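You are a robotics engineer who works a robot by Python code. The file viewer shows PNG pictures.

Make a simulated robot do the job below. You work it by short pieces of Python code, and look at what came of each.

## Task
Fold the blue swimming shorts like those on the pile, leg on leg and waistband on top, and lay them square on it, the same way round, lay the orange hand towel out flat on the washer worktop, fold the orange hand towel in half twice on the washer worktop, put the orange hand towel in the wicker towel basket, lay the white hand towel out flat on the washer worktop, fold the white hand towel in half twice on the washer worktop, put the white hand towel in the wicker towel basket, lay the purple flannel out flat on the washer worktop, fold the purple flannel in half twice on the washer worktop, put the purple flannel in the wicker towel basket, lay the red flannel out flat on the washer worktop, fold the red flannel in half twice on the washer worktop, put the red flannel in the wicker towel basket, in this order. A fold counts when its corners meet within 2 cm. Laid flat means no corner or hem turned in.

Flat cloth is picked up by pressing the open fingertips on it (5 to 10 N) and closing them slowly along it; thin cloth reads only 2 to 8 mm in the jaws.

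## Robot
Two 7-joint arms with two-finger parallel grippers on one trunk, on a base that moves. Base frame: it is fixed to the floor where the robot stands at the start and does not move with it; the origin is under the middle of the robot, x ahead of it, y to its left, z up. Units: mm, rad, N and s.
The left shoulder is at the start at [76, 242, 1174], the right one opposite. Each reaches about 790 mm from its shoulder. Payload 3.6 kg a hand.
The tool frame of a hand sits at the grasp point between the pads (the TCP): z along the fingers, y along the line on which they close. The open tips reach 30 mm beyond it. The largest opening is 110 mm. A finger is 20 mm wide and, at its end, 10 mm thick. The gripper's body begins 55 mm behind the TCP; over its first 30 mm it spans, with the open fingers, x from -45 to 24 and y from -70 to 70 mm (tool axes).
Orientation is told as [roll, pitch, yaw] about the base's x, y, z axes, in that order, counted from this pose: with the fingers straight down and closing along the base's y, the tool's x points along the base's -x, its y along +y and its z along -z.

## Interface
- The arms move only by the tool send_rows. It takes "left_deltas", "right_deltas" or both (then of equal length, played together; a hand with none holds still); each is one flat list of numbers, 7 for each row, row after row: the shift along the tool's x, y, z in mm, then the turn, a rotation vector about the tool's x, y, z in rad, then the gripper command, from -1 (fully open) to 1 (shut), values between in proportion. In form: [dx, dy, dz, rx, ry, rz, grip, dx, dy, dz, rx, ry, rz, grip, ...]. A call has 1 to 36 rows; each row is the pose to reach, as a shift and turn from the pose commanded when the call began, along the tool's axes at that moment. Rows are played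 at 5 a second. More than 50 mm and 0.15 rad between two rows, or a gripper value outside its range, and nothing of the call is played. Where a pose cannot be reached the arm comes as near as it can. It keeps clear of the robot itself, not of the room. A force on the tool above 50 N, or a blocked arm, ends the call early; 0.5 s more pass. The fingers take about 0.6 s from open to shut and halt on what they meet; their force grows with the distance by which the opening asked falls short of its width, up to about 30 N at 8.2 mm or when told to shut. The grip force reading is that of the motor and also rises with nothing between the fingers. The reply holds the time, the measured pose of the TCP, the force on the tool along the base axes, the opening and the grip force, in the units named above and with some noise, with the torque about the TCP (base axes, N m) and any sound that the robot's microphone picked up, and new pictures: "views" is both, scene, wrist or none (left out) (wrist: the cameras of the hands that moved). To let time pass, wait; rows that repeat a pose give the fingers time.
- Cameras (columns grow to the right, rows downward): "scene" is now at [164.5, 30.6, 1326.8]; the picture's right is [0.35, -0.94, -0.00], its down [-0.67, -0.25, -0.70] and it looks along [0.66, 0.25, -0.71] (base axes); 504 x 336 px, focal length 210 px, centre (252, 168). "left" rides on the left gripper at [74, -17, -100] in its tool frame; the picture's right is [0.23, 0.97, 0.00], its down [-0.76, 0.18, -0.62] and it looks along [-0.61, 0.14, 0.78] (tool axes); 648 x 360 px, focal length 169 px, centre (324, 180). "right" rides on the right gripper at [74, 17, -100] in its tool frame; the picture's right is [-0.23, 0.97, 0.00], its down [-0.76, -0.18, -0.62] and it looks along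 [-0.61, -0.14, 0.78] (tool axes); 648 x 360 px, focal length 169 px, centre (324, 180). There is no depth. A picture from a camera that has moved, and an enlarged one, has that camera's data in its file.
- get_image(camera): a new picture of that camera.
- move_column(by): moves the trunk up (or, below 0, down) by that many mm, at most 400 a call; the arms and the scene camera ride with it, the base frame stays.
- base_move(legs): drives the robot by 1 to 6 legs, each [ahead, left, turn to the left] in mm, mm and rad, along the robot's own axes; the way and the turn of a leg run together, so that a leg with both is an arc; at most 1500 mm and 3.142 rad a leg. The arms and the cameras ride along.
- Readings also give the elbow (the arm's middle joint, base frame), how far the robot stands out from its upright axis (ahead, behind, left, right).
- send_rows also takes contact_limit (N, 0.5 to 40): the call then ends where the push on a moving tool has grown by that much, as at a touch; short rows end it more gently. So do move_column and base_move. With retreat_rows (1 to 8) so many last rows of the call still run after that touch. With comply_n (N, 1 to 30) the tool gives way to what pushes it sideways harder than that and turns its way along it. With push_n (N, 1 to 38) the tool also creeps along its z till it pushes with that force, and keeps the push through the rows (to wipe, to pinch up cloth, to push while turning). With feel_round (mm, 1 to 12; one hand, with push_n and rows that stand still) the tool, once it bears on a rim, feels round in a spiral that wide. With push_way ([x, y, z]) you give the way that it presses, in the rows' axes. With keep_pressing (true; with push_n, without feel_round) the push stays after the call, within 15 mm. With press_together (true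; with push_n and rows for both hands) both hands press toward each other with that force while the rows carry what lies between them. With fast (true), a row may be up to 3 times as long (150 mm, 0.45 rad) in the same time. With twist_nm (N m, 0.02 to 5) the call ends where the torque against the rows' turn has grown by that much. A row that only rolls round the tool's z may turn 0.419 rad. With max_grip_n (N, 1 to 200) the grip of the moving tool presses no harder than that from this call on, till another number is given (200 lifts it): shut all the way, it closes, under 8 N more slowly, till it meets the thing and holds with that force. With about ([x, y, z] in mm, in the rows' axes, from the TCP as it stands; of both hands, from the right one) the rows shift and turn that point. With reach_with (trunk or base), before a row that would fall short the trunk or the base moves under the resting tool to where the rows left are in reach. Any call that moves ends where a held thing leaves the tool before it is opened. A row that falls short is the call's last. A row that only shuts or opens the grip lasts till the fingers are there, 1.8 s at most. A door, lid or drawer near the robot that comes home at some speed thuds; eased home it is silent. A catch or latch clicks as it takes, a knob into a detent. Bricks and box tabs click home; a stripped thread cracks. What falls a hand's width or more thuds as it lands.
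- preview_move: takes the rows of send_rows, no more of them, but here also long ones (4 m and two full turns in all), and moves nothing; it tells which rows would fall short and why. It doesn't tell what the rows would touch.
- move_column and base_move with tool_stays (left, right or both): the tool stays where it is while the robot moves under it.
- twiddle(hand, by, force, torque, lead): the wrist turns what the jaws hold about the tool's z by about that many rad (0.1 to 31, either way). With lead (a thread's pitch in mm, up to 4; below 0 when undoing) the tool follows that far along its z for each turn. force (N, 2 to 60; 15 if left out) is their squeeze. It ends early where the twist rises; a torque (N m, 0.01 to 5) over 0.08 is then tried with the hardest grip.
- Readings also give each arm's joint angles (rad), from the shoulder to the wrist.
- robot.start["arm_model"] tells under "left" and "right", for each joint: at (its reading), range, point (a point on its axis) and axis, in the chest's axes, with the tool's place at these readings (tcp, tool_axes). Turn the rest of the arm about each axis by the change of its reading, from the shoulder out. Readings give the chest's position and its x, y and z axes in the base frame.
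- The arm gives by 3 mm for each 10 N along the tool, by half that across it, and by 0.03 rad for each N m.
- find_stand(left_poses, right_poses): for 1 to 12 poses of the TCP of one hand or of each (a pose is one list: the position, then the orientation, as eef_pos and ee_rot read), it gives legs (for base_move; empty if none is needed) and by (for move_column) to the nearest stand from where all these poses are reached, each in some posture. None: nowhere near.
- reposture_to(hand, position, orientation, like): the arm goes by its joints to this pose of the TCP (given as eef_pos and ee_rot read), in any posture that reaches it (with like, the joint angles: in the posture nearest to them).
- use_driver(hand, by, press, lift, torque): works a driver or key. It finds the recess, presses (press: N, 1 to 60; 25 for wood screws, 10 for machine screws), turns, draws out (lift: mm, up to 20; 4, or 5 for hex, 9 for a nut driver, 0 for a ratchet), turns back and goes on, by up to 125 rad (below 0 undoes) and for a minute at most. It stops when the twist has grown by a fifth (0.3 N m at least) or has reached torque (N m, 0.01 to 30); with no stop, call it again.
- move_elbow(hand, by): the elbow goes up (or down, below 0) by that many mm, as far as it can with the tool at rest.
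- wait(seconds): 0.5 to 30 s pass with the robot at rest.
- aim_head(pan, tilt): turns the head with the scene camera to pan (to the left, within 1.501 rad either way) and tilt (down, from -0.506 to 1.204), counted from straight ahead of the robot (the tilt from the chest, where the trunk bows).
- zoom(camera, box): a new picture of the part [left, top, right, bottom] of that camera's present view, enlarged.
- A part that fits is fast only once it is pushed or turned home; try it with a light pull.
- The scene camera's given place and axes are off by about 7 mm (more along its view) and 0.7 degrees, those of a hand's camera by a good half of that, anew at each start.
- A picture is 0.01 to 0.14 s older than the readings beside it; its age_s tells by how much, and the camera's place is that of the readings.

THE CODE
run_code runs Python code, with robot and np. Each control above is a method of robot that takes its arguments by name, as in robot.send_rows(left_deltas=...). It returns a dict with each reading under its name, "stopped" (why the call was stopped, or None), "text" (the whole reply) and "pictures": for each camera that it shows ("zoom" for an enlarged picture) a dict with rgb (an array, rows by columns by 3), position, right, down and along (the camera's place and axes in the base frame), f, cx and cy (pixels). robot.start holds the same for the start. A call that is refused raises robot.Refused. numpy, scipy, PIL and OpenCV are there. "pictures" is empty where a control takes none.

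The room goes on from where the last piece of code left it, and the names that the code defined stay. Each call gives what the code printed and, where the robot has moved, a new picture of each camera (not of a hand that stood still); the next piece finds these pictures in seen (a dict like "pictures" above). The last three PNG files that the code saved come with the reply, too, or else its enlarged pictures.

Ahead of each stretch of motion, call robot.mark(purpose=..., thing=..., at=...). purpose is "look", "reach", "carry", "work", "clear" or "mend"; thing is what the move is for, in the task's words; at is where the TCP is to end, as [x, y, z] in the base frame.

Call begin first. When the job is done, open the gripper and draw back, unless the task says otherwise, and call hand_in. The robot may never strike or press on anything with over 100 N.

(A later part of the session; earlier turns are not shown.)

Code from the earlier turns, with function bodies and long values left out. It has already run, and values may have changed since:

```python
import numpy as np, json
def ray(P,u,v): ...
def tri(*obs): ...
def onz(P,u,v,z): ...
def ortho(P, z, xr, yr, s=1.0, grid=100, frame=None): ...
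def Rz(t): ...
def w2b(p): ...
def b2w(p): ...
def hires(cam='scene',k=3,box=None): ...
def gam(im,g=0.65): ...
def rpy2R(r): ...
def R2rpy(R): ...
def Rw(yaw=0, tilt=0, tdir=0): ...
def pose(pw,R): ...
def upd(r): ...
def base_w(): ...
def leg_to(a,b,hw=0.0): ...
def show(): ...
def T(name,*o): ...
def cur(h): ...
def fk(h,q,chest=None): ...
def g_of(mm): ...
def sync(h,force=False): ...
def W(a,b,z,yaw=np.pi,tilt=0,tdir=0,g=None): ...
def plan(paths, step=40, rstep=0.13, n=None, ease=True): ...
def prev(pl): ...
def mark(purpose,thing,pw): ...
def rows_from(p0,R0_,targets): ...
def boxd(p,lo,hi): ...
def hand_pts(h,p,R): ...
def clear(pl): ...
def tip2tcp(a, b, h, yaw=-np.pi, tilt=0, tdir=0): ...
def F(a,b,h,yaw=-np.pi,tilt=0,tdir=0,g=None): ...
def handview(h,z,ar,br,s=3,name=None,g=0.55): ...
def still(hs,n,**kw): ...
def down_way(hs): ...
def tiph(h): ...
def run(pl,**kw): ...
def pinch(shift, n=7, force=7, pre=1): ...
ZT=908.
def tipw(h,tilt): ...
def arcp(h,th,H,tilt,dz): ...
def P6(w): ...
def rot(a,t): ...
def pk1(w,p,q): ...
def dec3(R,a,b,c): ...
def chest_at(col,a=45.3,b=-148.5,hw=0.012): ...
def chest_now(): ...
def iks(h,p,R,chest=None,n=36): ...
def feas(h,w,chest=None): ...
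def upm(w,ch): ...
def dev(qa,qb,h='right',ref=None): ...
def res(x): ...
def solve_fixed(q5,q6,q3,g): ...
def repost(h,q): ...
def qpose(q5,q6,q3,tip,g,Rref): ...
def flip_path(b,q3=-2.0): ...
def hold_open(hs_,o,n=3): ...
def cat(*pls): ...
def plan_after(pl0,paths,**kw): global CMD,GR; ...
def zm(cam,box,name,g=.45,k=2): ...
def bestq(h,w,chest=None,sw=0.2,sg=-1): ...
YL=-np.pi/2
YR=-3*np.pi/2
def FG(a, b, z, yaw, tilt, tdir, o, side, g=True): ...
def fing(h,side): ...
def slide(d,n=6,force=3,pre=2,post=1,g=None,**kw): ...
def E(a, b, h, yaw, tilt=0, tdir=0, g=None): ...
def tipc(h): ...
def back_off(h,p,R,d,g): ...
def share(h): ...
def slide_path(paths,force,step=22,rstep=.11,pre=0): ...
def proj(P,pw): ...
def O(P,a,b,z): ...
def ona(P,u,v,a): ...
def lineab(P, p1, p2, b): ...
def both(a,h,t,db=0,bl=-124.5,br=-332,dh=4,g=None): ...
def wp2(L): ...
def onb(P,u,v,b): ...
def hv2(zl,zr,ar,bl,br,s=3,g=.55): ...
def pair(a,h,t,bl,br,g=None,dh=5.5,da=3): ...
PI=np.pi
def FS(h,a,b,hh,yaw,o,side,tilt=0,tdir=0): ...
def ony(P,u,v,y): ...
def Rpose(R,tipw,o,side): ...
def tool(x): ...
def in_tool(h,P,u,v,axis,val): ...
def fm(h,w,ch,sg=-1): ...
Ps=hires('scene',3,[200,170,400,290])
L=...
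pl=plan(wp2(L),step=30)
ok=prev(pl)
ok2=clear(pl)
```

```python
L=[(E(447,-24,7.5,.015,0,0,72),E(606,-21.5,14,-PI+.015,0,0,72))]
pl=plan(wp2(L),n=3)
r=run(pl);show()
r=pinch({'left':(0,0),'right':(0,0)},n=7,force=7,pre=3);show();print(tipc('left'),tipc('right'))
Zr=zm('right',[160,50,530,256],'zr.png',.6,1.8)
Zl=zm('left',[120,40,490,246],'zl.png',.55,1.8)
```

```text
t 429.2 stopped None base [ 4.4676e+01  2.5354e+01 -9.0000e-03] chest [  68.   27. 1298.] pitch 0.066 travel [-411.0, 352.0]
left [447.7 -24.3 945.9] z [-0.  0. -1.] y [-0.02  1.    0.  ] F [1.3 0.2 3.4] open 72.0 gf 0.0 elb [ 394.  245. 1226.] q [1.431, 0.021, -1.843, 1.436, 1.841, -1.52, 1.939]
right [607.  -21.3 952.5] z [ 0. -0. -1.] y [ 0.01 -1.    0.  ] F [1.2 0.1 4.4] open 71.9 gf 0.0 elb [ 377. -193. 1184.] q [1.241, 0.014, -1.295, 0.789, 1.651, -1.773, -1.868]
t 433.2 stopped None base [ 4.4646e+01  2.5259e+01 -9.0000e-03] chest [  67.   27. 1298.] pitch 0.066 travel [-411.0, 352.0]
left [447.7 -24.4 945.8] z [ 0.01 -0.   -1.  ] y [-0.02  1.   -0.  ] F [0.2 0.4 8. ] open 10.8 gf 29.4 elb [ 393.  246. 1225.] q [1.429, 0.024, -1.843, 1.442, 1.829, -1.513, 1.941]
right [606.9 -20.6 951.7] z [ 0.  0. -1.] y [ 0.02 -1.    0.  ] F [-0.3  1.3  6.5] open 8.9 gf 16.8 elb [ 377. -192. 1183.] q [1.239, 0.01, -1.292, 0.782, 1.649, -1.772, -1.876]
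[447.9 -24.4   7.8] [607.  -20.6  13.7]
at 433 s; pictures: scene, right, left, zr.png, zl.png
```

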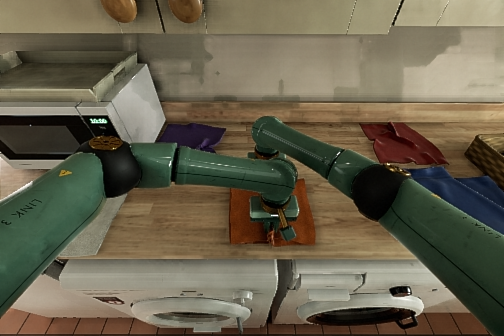

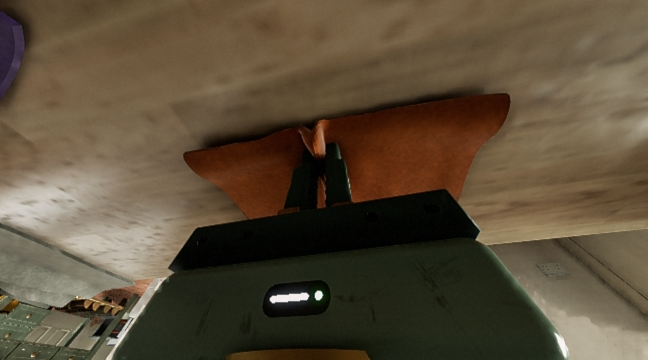

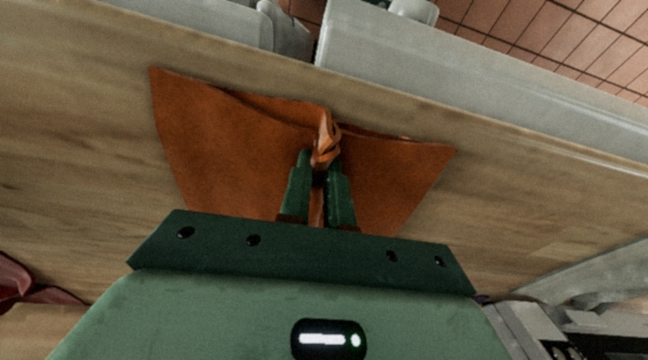

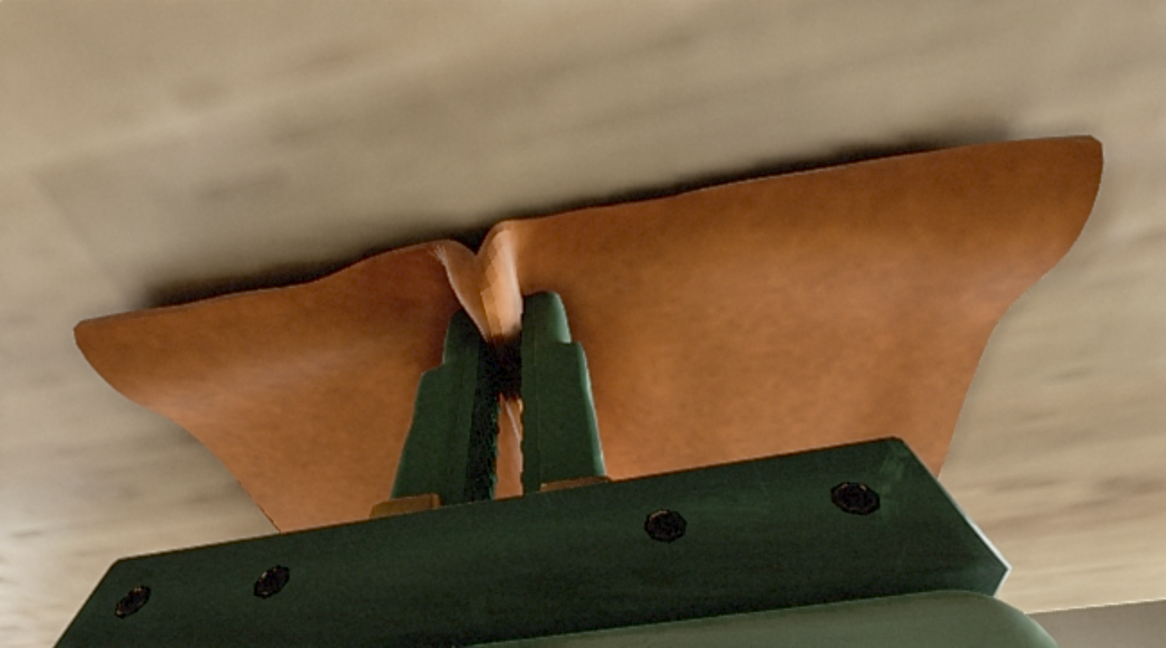

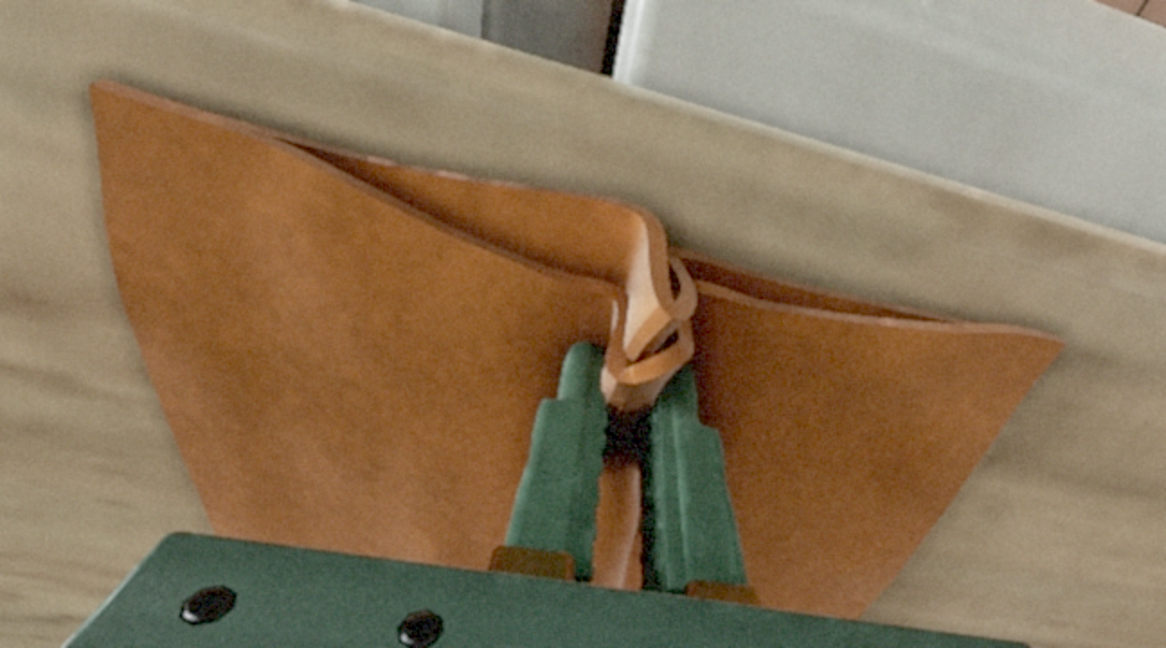

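```python
def pr(ca,cb,h,phi,D=161,t=0,g=None,dh=6,y0=0):
    u=np.array([np.cos(phi),np.sin(phi)])*D/2
    return E(ca-u[0],cb-u[1],h,phi+y0,t,0,g),E(ca+u[0],cb+u[1],h+dh,-PI+phi+y0,t,0,g)
L=[pr(524,-22,60,.015,160),pr(515,-22,118,.0,161),pr(520,-18,140,-.4),pr(538,-10,144,-.8),pr(556,-3,144,-1.2),pr(570,0,140,-PI/2)]
pl=plan(wp2(L),step=24,rstep=.12)
d=[np.linalg.norm((A[0]+30*A[1][:,2])-(B[0]+30*B[1][:,2])).round(1) for A,B in zip(pl['left'],pl['right'])];print(np.array(d))
ok=prev(pl);ok2=clear(pl)
if ok and ok2:
    mark('work','orange hand towel',L[-1][1]['p'])
    r=run(pl);show();print(tipc('left'),tipc('right'))
    Zr=zm('right',[230,30,450,200],'zr.png',.6,1.6)
    Zl=zm('left',[200,30,420,200],'zl.png',.55,1.6)
    Zs=zm('scene',[190,130,340,230],'zs.png',.7,2.)
```

```text
[159.5 159.9 160.3 161.  161.2 159.9 158.1 158.8 161.7 162.6 161.8 161.1
 161.1 161.  161.  161.1 161.  161.  161.  161.1]
20 rows: every row is in reach
clearances {('left', 'knobs'): 46, ('right', 'cupboard'): 40, 'hands': 44}
t 438.4 stopped None base [ 4.4646e+01  2.5259e+01 -9.0000e-03] chest [  69.   27. 1297.] pitch 0.068 travel [-411.0, 352.0]
left [ 570.6   78.8 1075.2] z [-0.  0. -1.] y [ 1.   -0.01 -0.  ] F [ 0.1 -0.7 -0.2] open 10.9 gf 30.6 elb [ 397.  309. 1250.] q [1.473, 0.229, -1.403, 1.269, 2.054, -2.025, 0.12]
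right [ 570.2  -82.6 1081.3] z [-0. -0. -1.] y [-1.  0.  0.] F [0.5 0.8 0.6] open 8.4 gf 15.4 elb [ 385. -306. 1272.] q [1.553, 0.379, -1.515, 1.37, 2.11, -1.925, 0.038]
[570.5  78.9 137.2] [570.2 -82.7 143.3]
at 439 s; pictures: scene, right, left, zr.png, zl.png, zs.png
```

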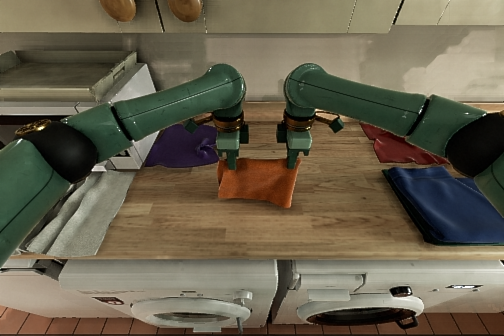

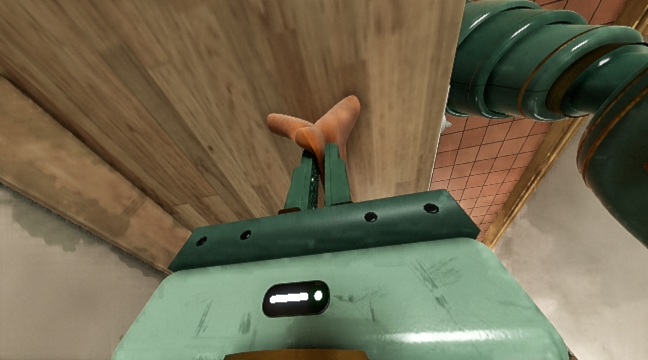

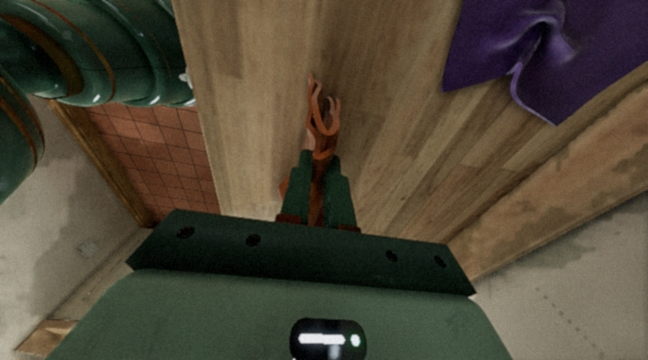

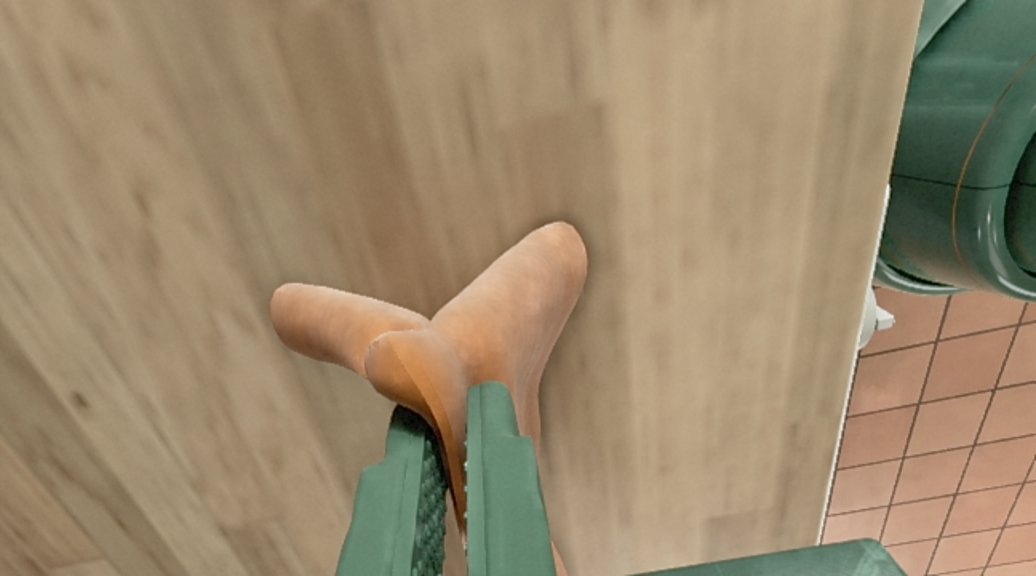

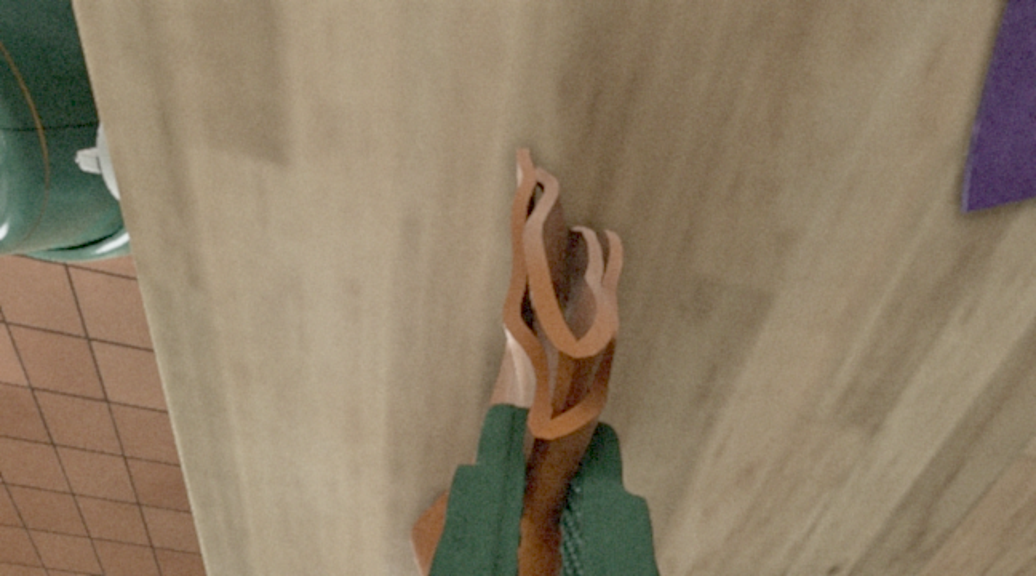

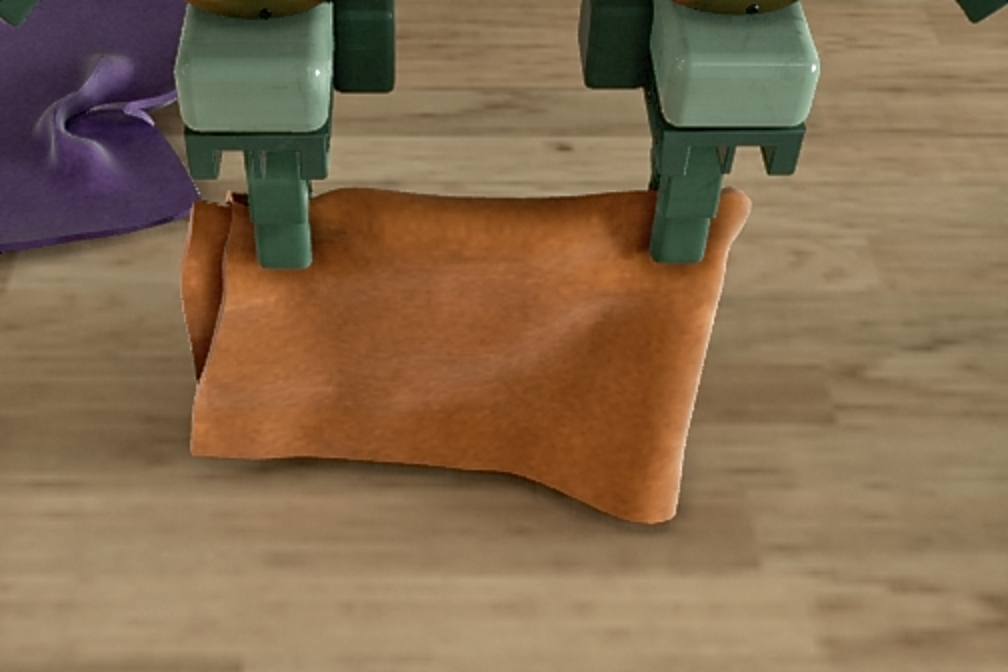

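```python
T('near L outer',(Zs,193,455),(Zl,525,150))
T('near R',(Zs,665,520),(Zr,560,222))
for h in (20,30,40):
    print(h,[b2w(onz(Zl,u,v,ZT+h)).round()[:2] for u,v in [(525,150),(542,170),(573,229),(610,231)]],[b2w(onz(Zr,u,v,ZT+h)).round()[:2] for u,v in [(562,222),(285,285)]])
Zl2=zm('left',[270,60,378,160],'zl.png',.55,1.8)
```

```text
near L outer [545. 123. 937.] [0.8 0.8]
near R [527. -89. 909.] [1.9 1.9]
20 [array([545., 121.]), array([553., 116.]), array([569.,  99.]), array([583., 101.])] [array([528., -96.]), array([647., -98.])]
30 [array([546., 122.]), array([553., 117.]), array([568., 101.]), array([582., 103.])] [array([529., -98.]), array([ 643., -101.])]
40 [array([546., 123.]), array([553., 119.]), array([568., 103.]), array([581., 105.])] [array([ 530., -100.]), array([ 640., -103.])]
at 439 s; pictures: zl.png
```

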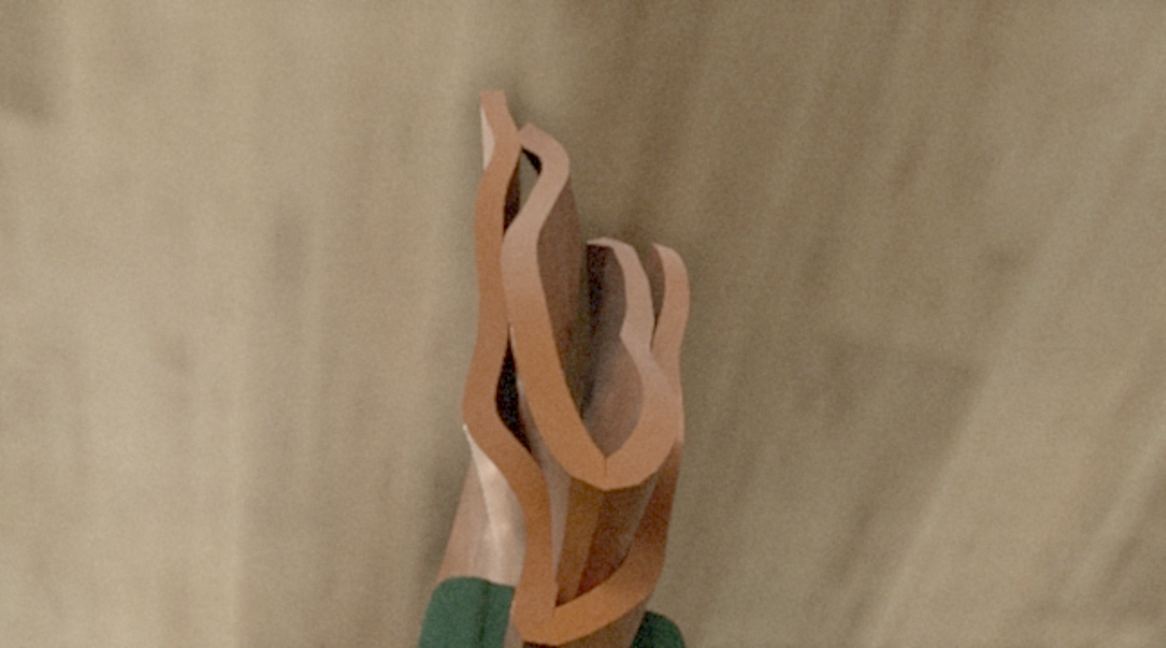

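```python
def pp(a,h,t,g=None,bl=79,br=-83,dh=6,da=0): return E(a-da,bl,h,YL,t,0,g),E(a+da,br,h+dh,YR,t,0,g)
L=[pp(590,140,.4),pp(595,128,.8),pp(572,108,.85)]
pl=plan(wp2(L),step=20,rstep=.12)
ok=prev(pl);ok2=clear(pl)
if ok and ok2:
    r=run(pl);show();print(tipc('left'),tipc('right'))
    Zr=zm('right',[210,40,450,200],'zr.png',.6,1.6)
    Zl=zm('left',[220,50,420,190],'zl.png',.55,1.6)
    Zs=zm('scene',[190,130,340,230],'zs.png',.7,2.)
```

```text
10 rows: every row is in reach
clearances {('left', 'knobs'): 54, 'hands': 48}
t 441.8 stopped None base [ 4.4646e+01  2.5259e+01 -9.0000e-03] chest [  69.   27. 1297.] pitch 0.067 travel [-411.0, 352.0]
left [ 549.8   79.4 1036.1] z [ 0.75 -0.   -0.66] y [0.66 0.   0.75] F [ 0.1 -2.8 -0.1] open 11.3 gf 30.0 elb [ 366.  366. 1184.] q [1.253, 0.417, -1.585, 1.922, 0.901, -1.819, 0.567]
right [ 549.2  -82.8 1042.5] z [ 0.75  0.   -0.67] y [-0.67  0.   -0.75] F [0.5 2.8 0.4] open 8.1 gf 15.2 elb [ 346. -365. 1206.] q [1.314, 0.583, -1.63, 2.021, 0.894, -1.703, 0.511]
[572.3  79.2 108.3] [571.5 -82.7 114.5]
at 442 s; pictures: scene, right, left, zr.png, zl.png, zs.png
```

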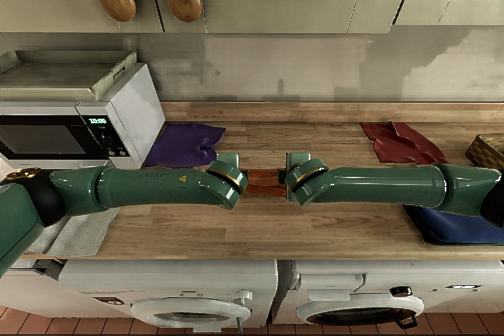

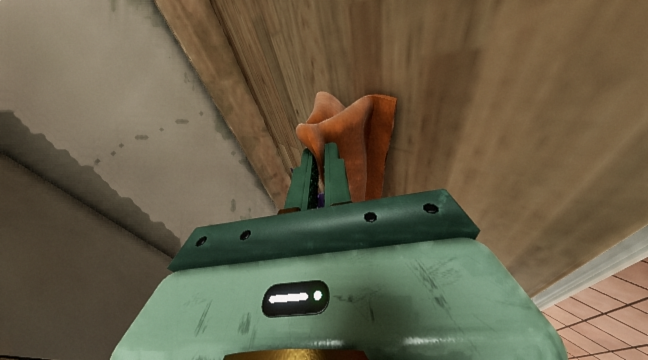

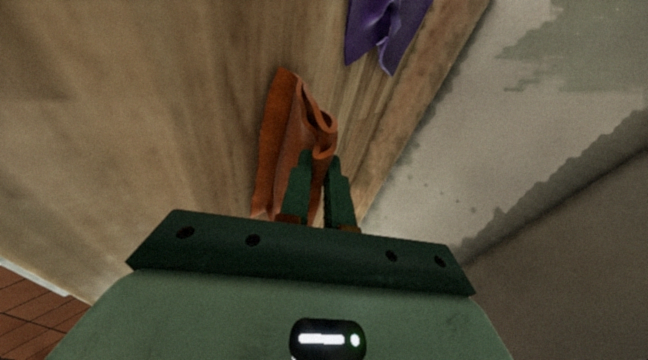

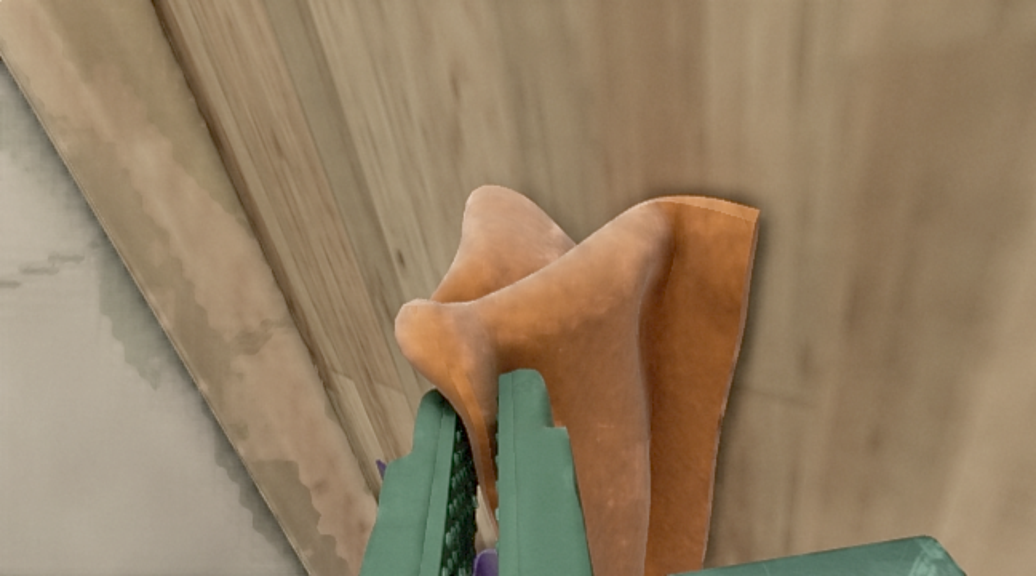

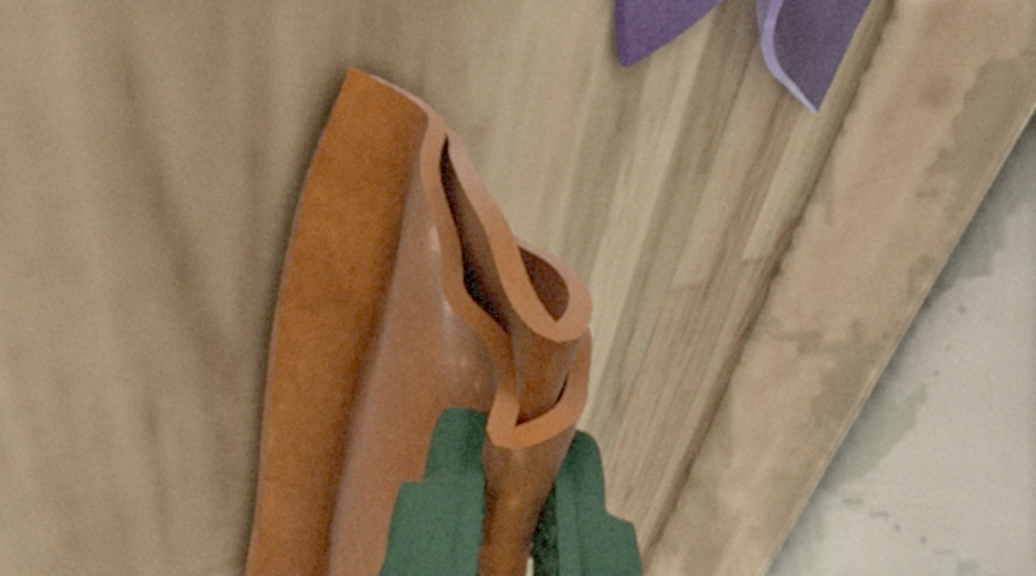

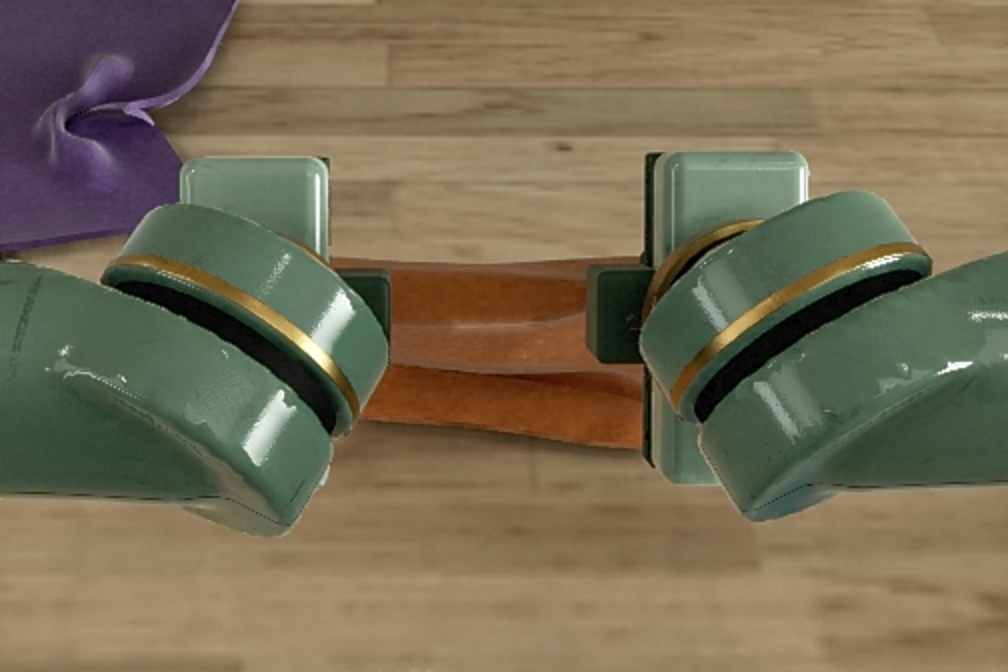

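```python
L=[pp(595,150,.85,br=-82),pp(640,168,.85,br=-82)]
pl=plan(wp2(L),step=25,rstep=.12)
ok=prev(pl);ok2=clear(pl)
if ok and ok2:
    mark('mend','orange hand towel',L[-1][1]['p'])
    r=run(pl);show();print(tipc('left'),tipc('right'))
    Zr=zm('right',[210,20,450,200],'zr.png',.6,1.6)
    Zl=zm('left',[220,30,420,190],'zl.png',.55,1.6)
    Zs=zm('scene',[190,110,340,210],'zs.png',.7,2.)
```

```text
6 rows: every row is in reach
clearances {'hands': 47}
t 443.8 stopped None base [ 4.4646e+01  2.5259e+01 -9.0000e-03] chest [  69.   27. 1297.] pitch 0.068 travel [-411.0, 352.0]
left [ 618.2   79.2 1095.3] z [ 0.75 -0.   -0.66] y [ 0.66 -0.    0.75] F [ 0.1 -1.4 -0.4] open 11.3 gf 30.1 elb [ 381.  354. 1220.] q [1.372, 0.377, -1.477, 1.724, 1.011, -1.698, 0.339]
right [ 617.6  -81.9 1101.9] z [ 0.75  0.   -0.66] y [-0.66  0.   -0.75] F [0.2 1.3 0.1] open 8.1 gf 14.6 elb [ 364. -349. 1239.] q [1.433, 0.529, -1.529, 1.813, 1.031, -1.597, 0.288]
[640.8  79.1 167.5] [640.  -81.9 174. ]
at 446 s; pictures: scene, right, left, zr.png, zl.png, zs.png
```

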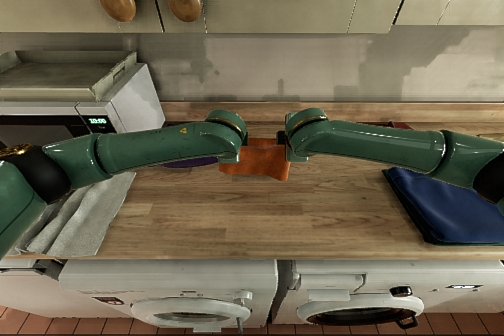

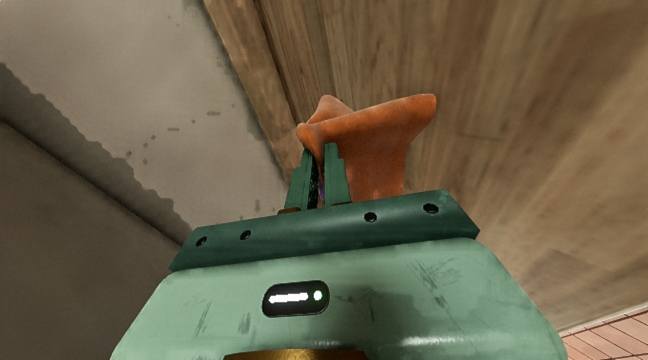

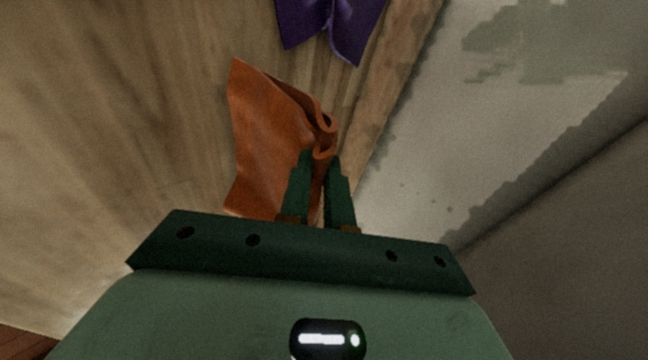

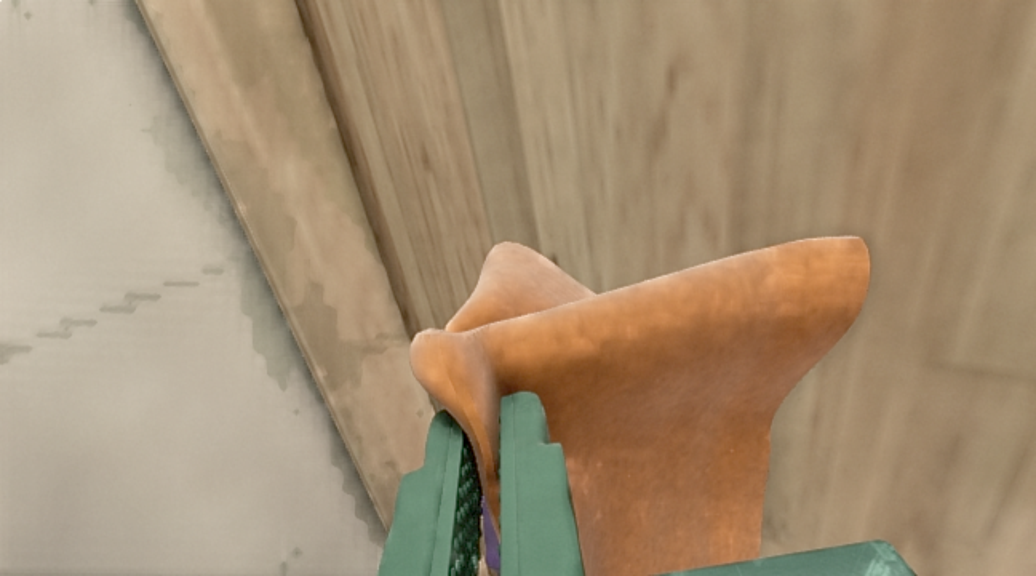

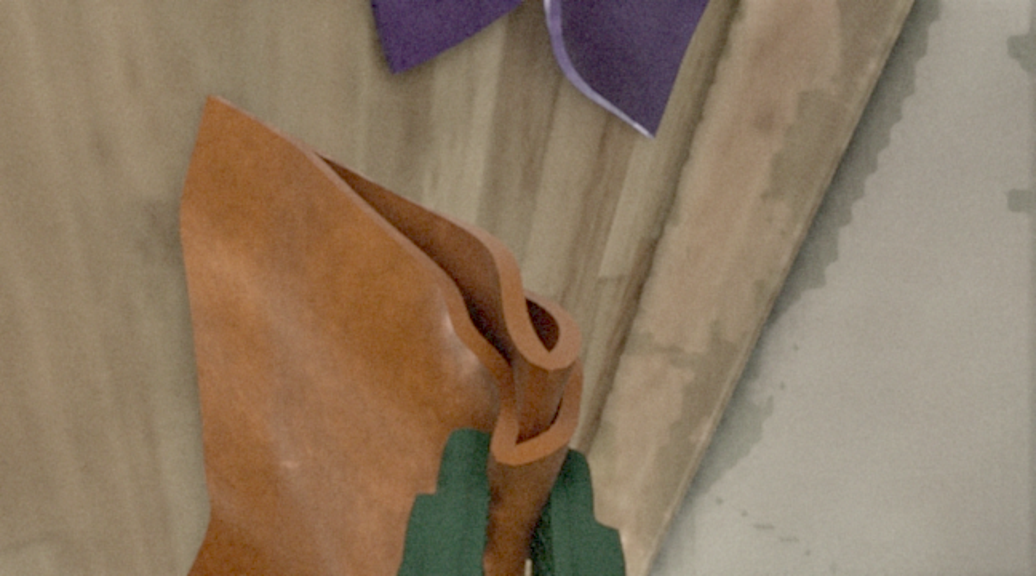

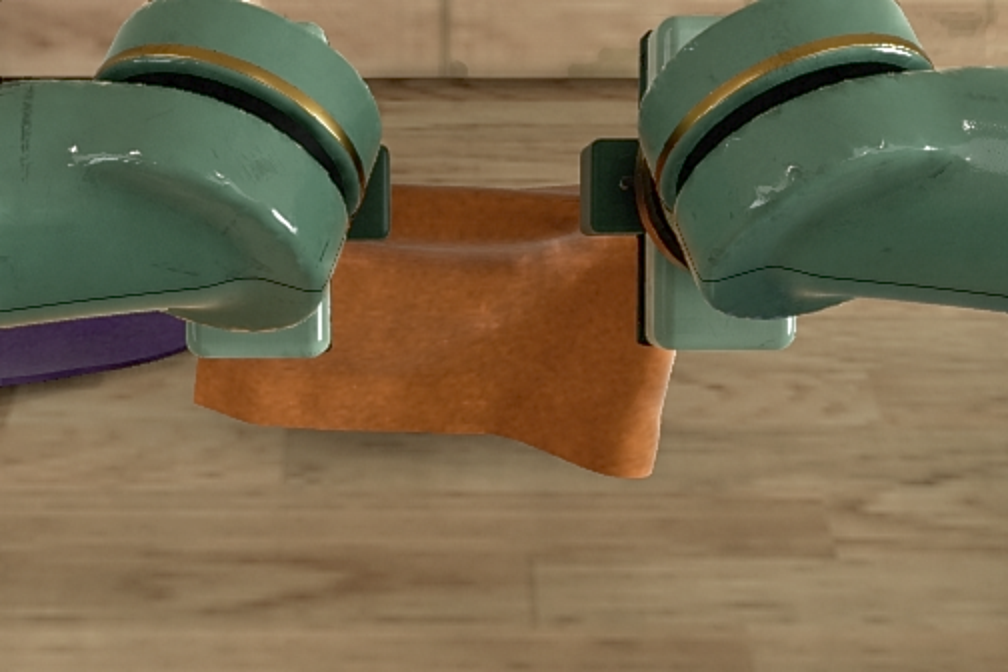

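```python
x=T('near L outer',(Zs,195,403),(Zl,212,97));print(x[2]-ZT)
x=T('near R',(Zs,648,474),(Zr,864,240));print(x[2]-ZT)
for h in (40,60):
    print(h,[b2w(onz(Zr,u,v,ZT+h)).round()[:2] for u,v in [(862,238),(505,242),(775,420),(762,550)]],[b2w(onz(Zl,u,v,ZT+h)).round()[:2] for u,v in [(212,97),(182,205),(210,520)]])
```

```text
near L outer [617. 127. 980.] [1.6 1.6]
72.10000000000002
near R [609. -86. 940.] [0.3 0.3]
31.600000000000023
40 [array([607., -90.]), array([785., -87.]), array([629., -15.]), array([629.,  64.])] [array([632., 123.]), array([621.,  96.]), array([618., -21.])]
60 [array([599., -96.]), array([761., -94.]), array([620., -29.]), array([620.,  43.])] [array([622., 126.]), array([612., 101.]), array([609.,  -3.])]
at 446 s; pictures: none, as the robot has not moved
```

```python
L=[pp(620,134,.85,br=-81,dh=17),pp(578,110,.85,br=-79,dh=32),pp(530,90,.88,br=-79,dh=32)]
pl=plan(wp2(L),step=16,rstep=.12)
ok=prev(pl);ok2=clear(pl)
if ok and ok2:
    mark('work','orange hand towel',pp(455,24,.92)[1]['p'])
    r=run(pl);show();print(tipc('left'),tipc('right'))
    Zr=zm('right',[210,20,450,200],'zr.png',.6,1.6)
    Zl=zm('left',[220,30,420,190],'zl.png',.55,1.6)
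    Zs=zm('scene',[190,130,340,230],'zs.png',.7,2.)
```

```text
11 rows: every row is in reach
clearances {'hands': 47}
t 449.0 stopped None base [ 4.4646e+01  2.5259e+01 -9.0000e-03] chest [  68.   27. 1298.] pitch 0.067 travel [-411.0, 352.0]
left [ 507.3   79.2 1017.1] z [ 0.77 -0.   -0.64] y [ 0.64 -0.    0.77] F [ 0.3 -1.5  0.2] open 11.3 gf 30.3 elb [ 353.  368. 1160.] q [1.159, 0.422, -1.62, 2.03, 0.834, -1.957, 0.689]
right [ 507.1  -78.6 1049.4] z [ 0.77 -0.   -0.64] y [-0.64  0.   -0.77] F [0.5 1.4 0. ] open 8.1 gf 15.3 elb [ 341. -365. 1195.] q [1.265, 0.588, -1.635, 2.173, 0.899, -1.906, 0.663]
[530.3  79.2  89.9] [530.1 -78.7 122.2]
at 449 s; pictures: scene, right, left, zr.png, zl.png, zs.png
```

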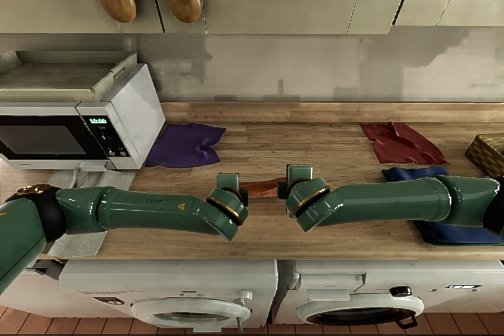

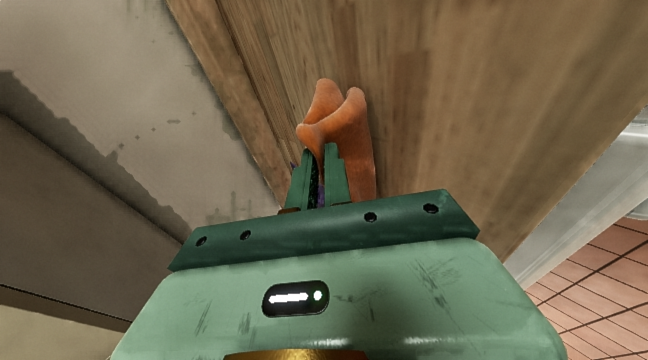

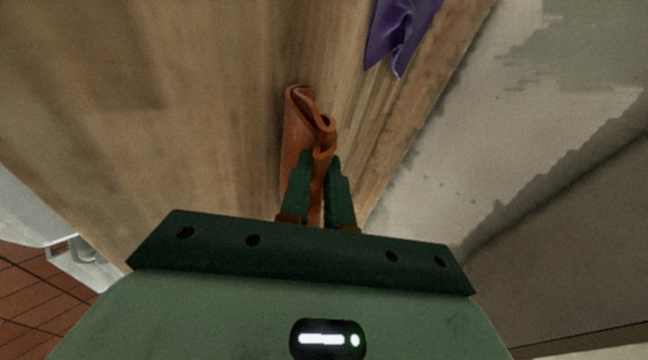

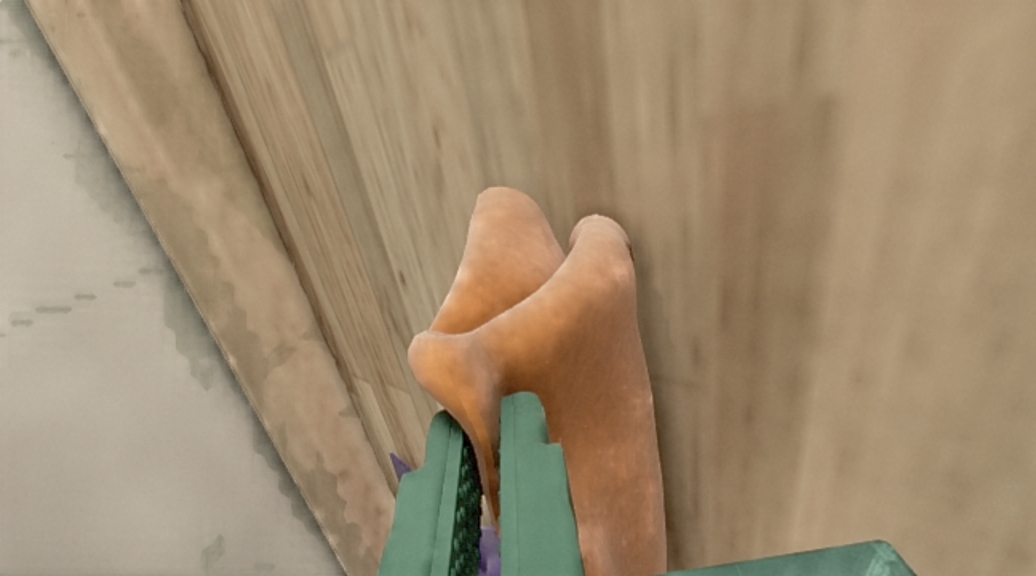

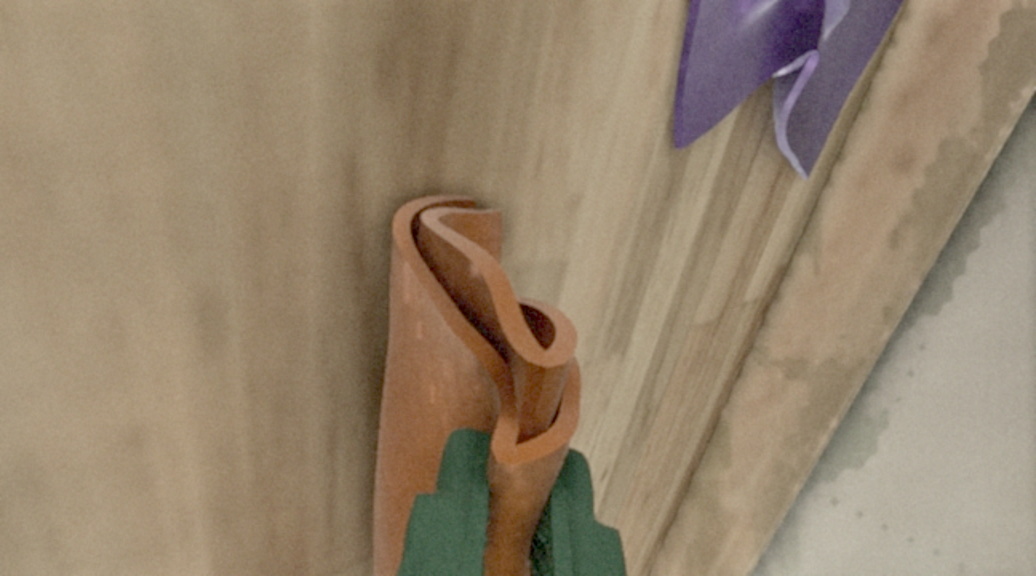

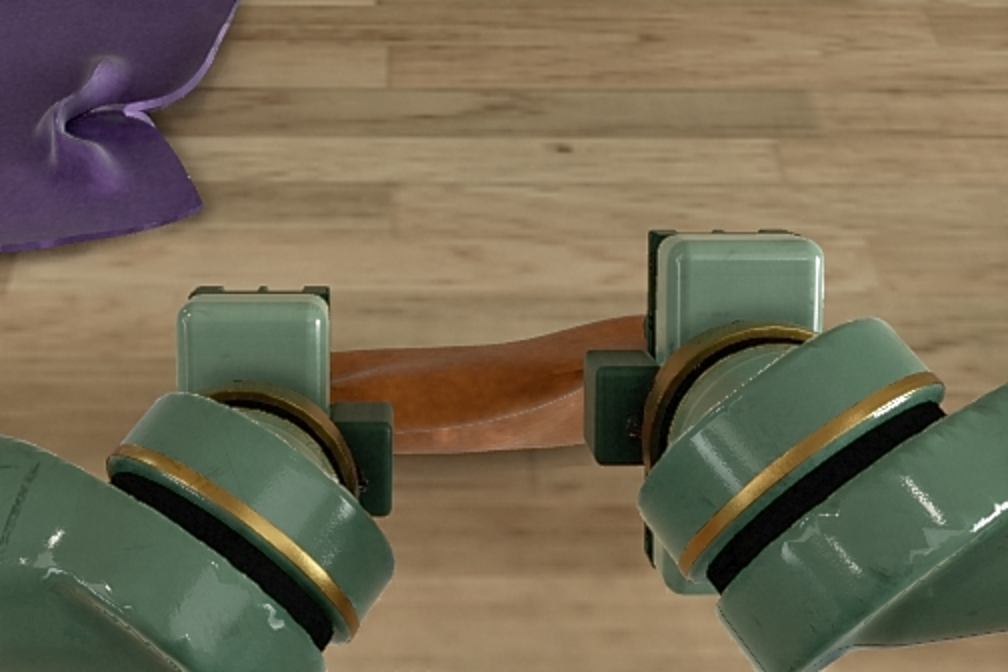

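```python
def p2(al,hl,ar,hr,t,bl=79,br=-81,g=None): return E(al,bl,hl,YL,t,0,g),E(ar,br,hr,YR,t,0,g)
L=[p2(503,87,492,85,.9),p2(478,74,465,50,.92,br=-78)]
pl=plan(wp2(L),step=16,rstep=.12)
ok=prev(pl);ok2=clear(pl)
if ok and ok2:
    r=run(pl);show();print(tipc('left'),tipc('right'))
    Zr=zm('right',[210,40,450,200],'zr.png',.6,1.6)
    Zl=zm('left',[220,50,420,190],'zl.png',.55,1.6)
    Zs=zm('scene',[190,150,340,250],'zs.png',.7,2.)
```

```text
8 rows: every row is in reach
clearances {'hands': 47}
t 451.0 stopped None base [ 4.4646e+01  2.5259e+01 -9.0000e-03] chest [  68.   27. 1298.] pitch 0.067 travel [-411.0, 352.0]
left [ 454.2   78.7 1000.4] z [ 0.79  0.   -0.61] y [0.61 0.   0.79] F [-0.1 -2.5 -1.1] open 11.3 gf 29.8 elb [ 332.  366. 1125.] q [1.026, 0.415, -1.658, 2.147, 0.763, -2.161, 0.841]
right [440.3 -77.8 976.5] z [ 0.8   0.   -0.61] y [-0.61  0.01 -0.8 ] F [0.6 2.2 1.2] open 8.1 gf 14.6 elb [ 313. -363. 1140.] q [1.058, 0.576, -1.792, 2.222, 0.614, -2.009, 0.85]
[478.   78.9  74.1] [464.1 -77.7  50.3]
at 451 s; pictures: scene, right, left, zr.png, zl.png, zs.png
```

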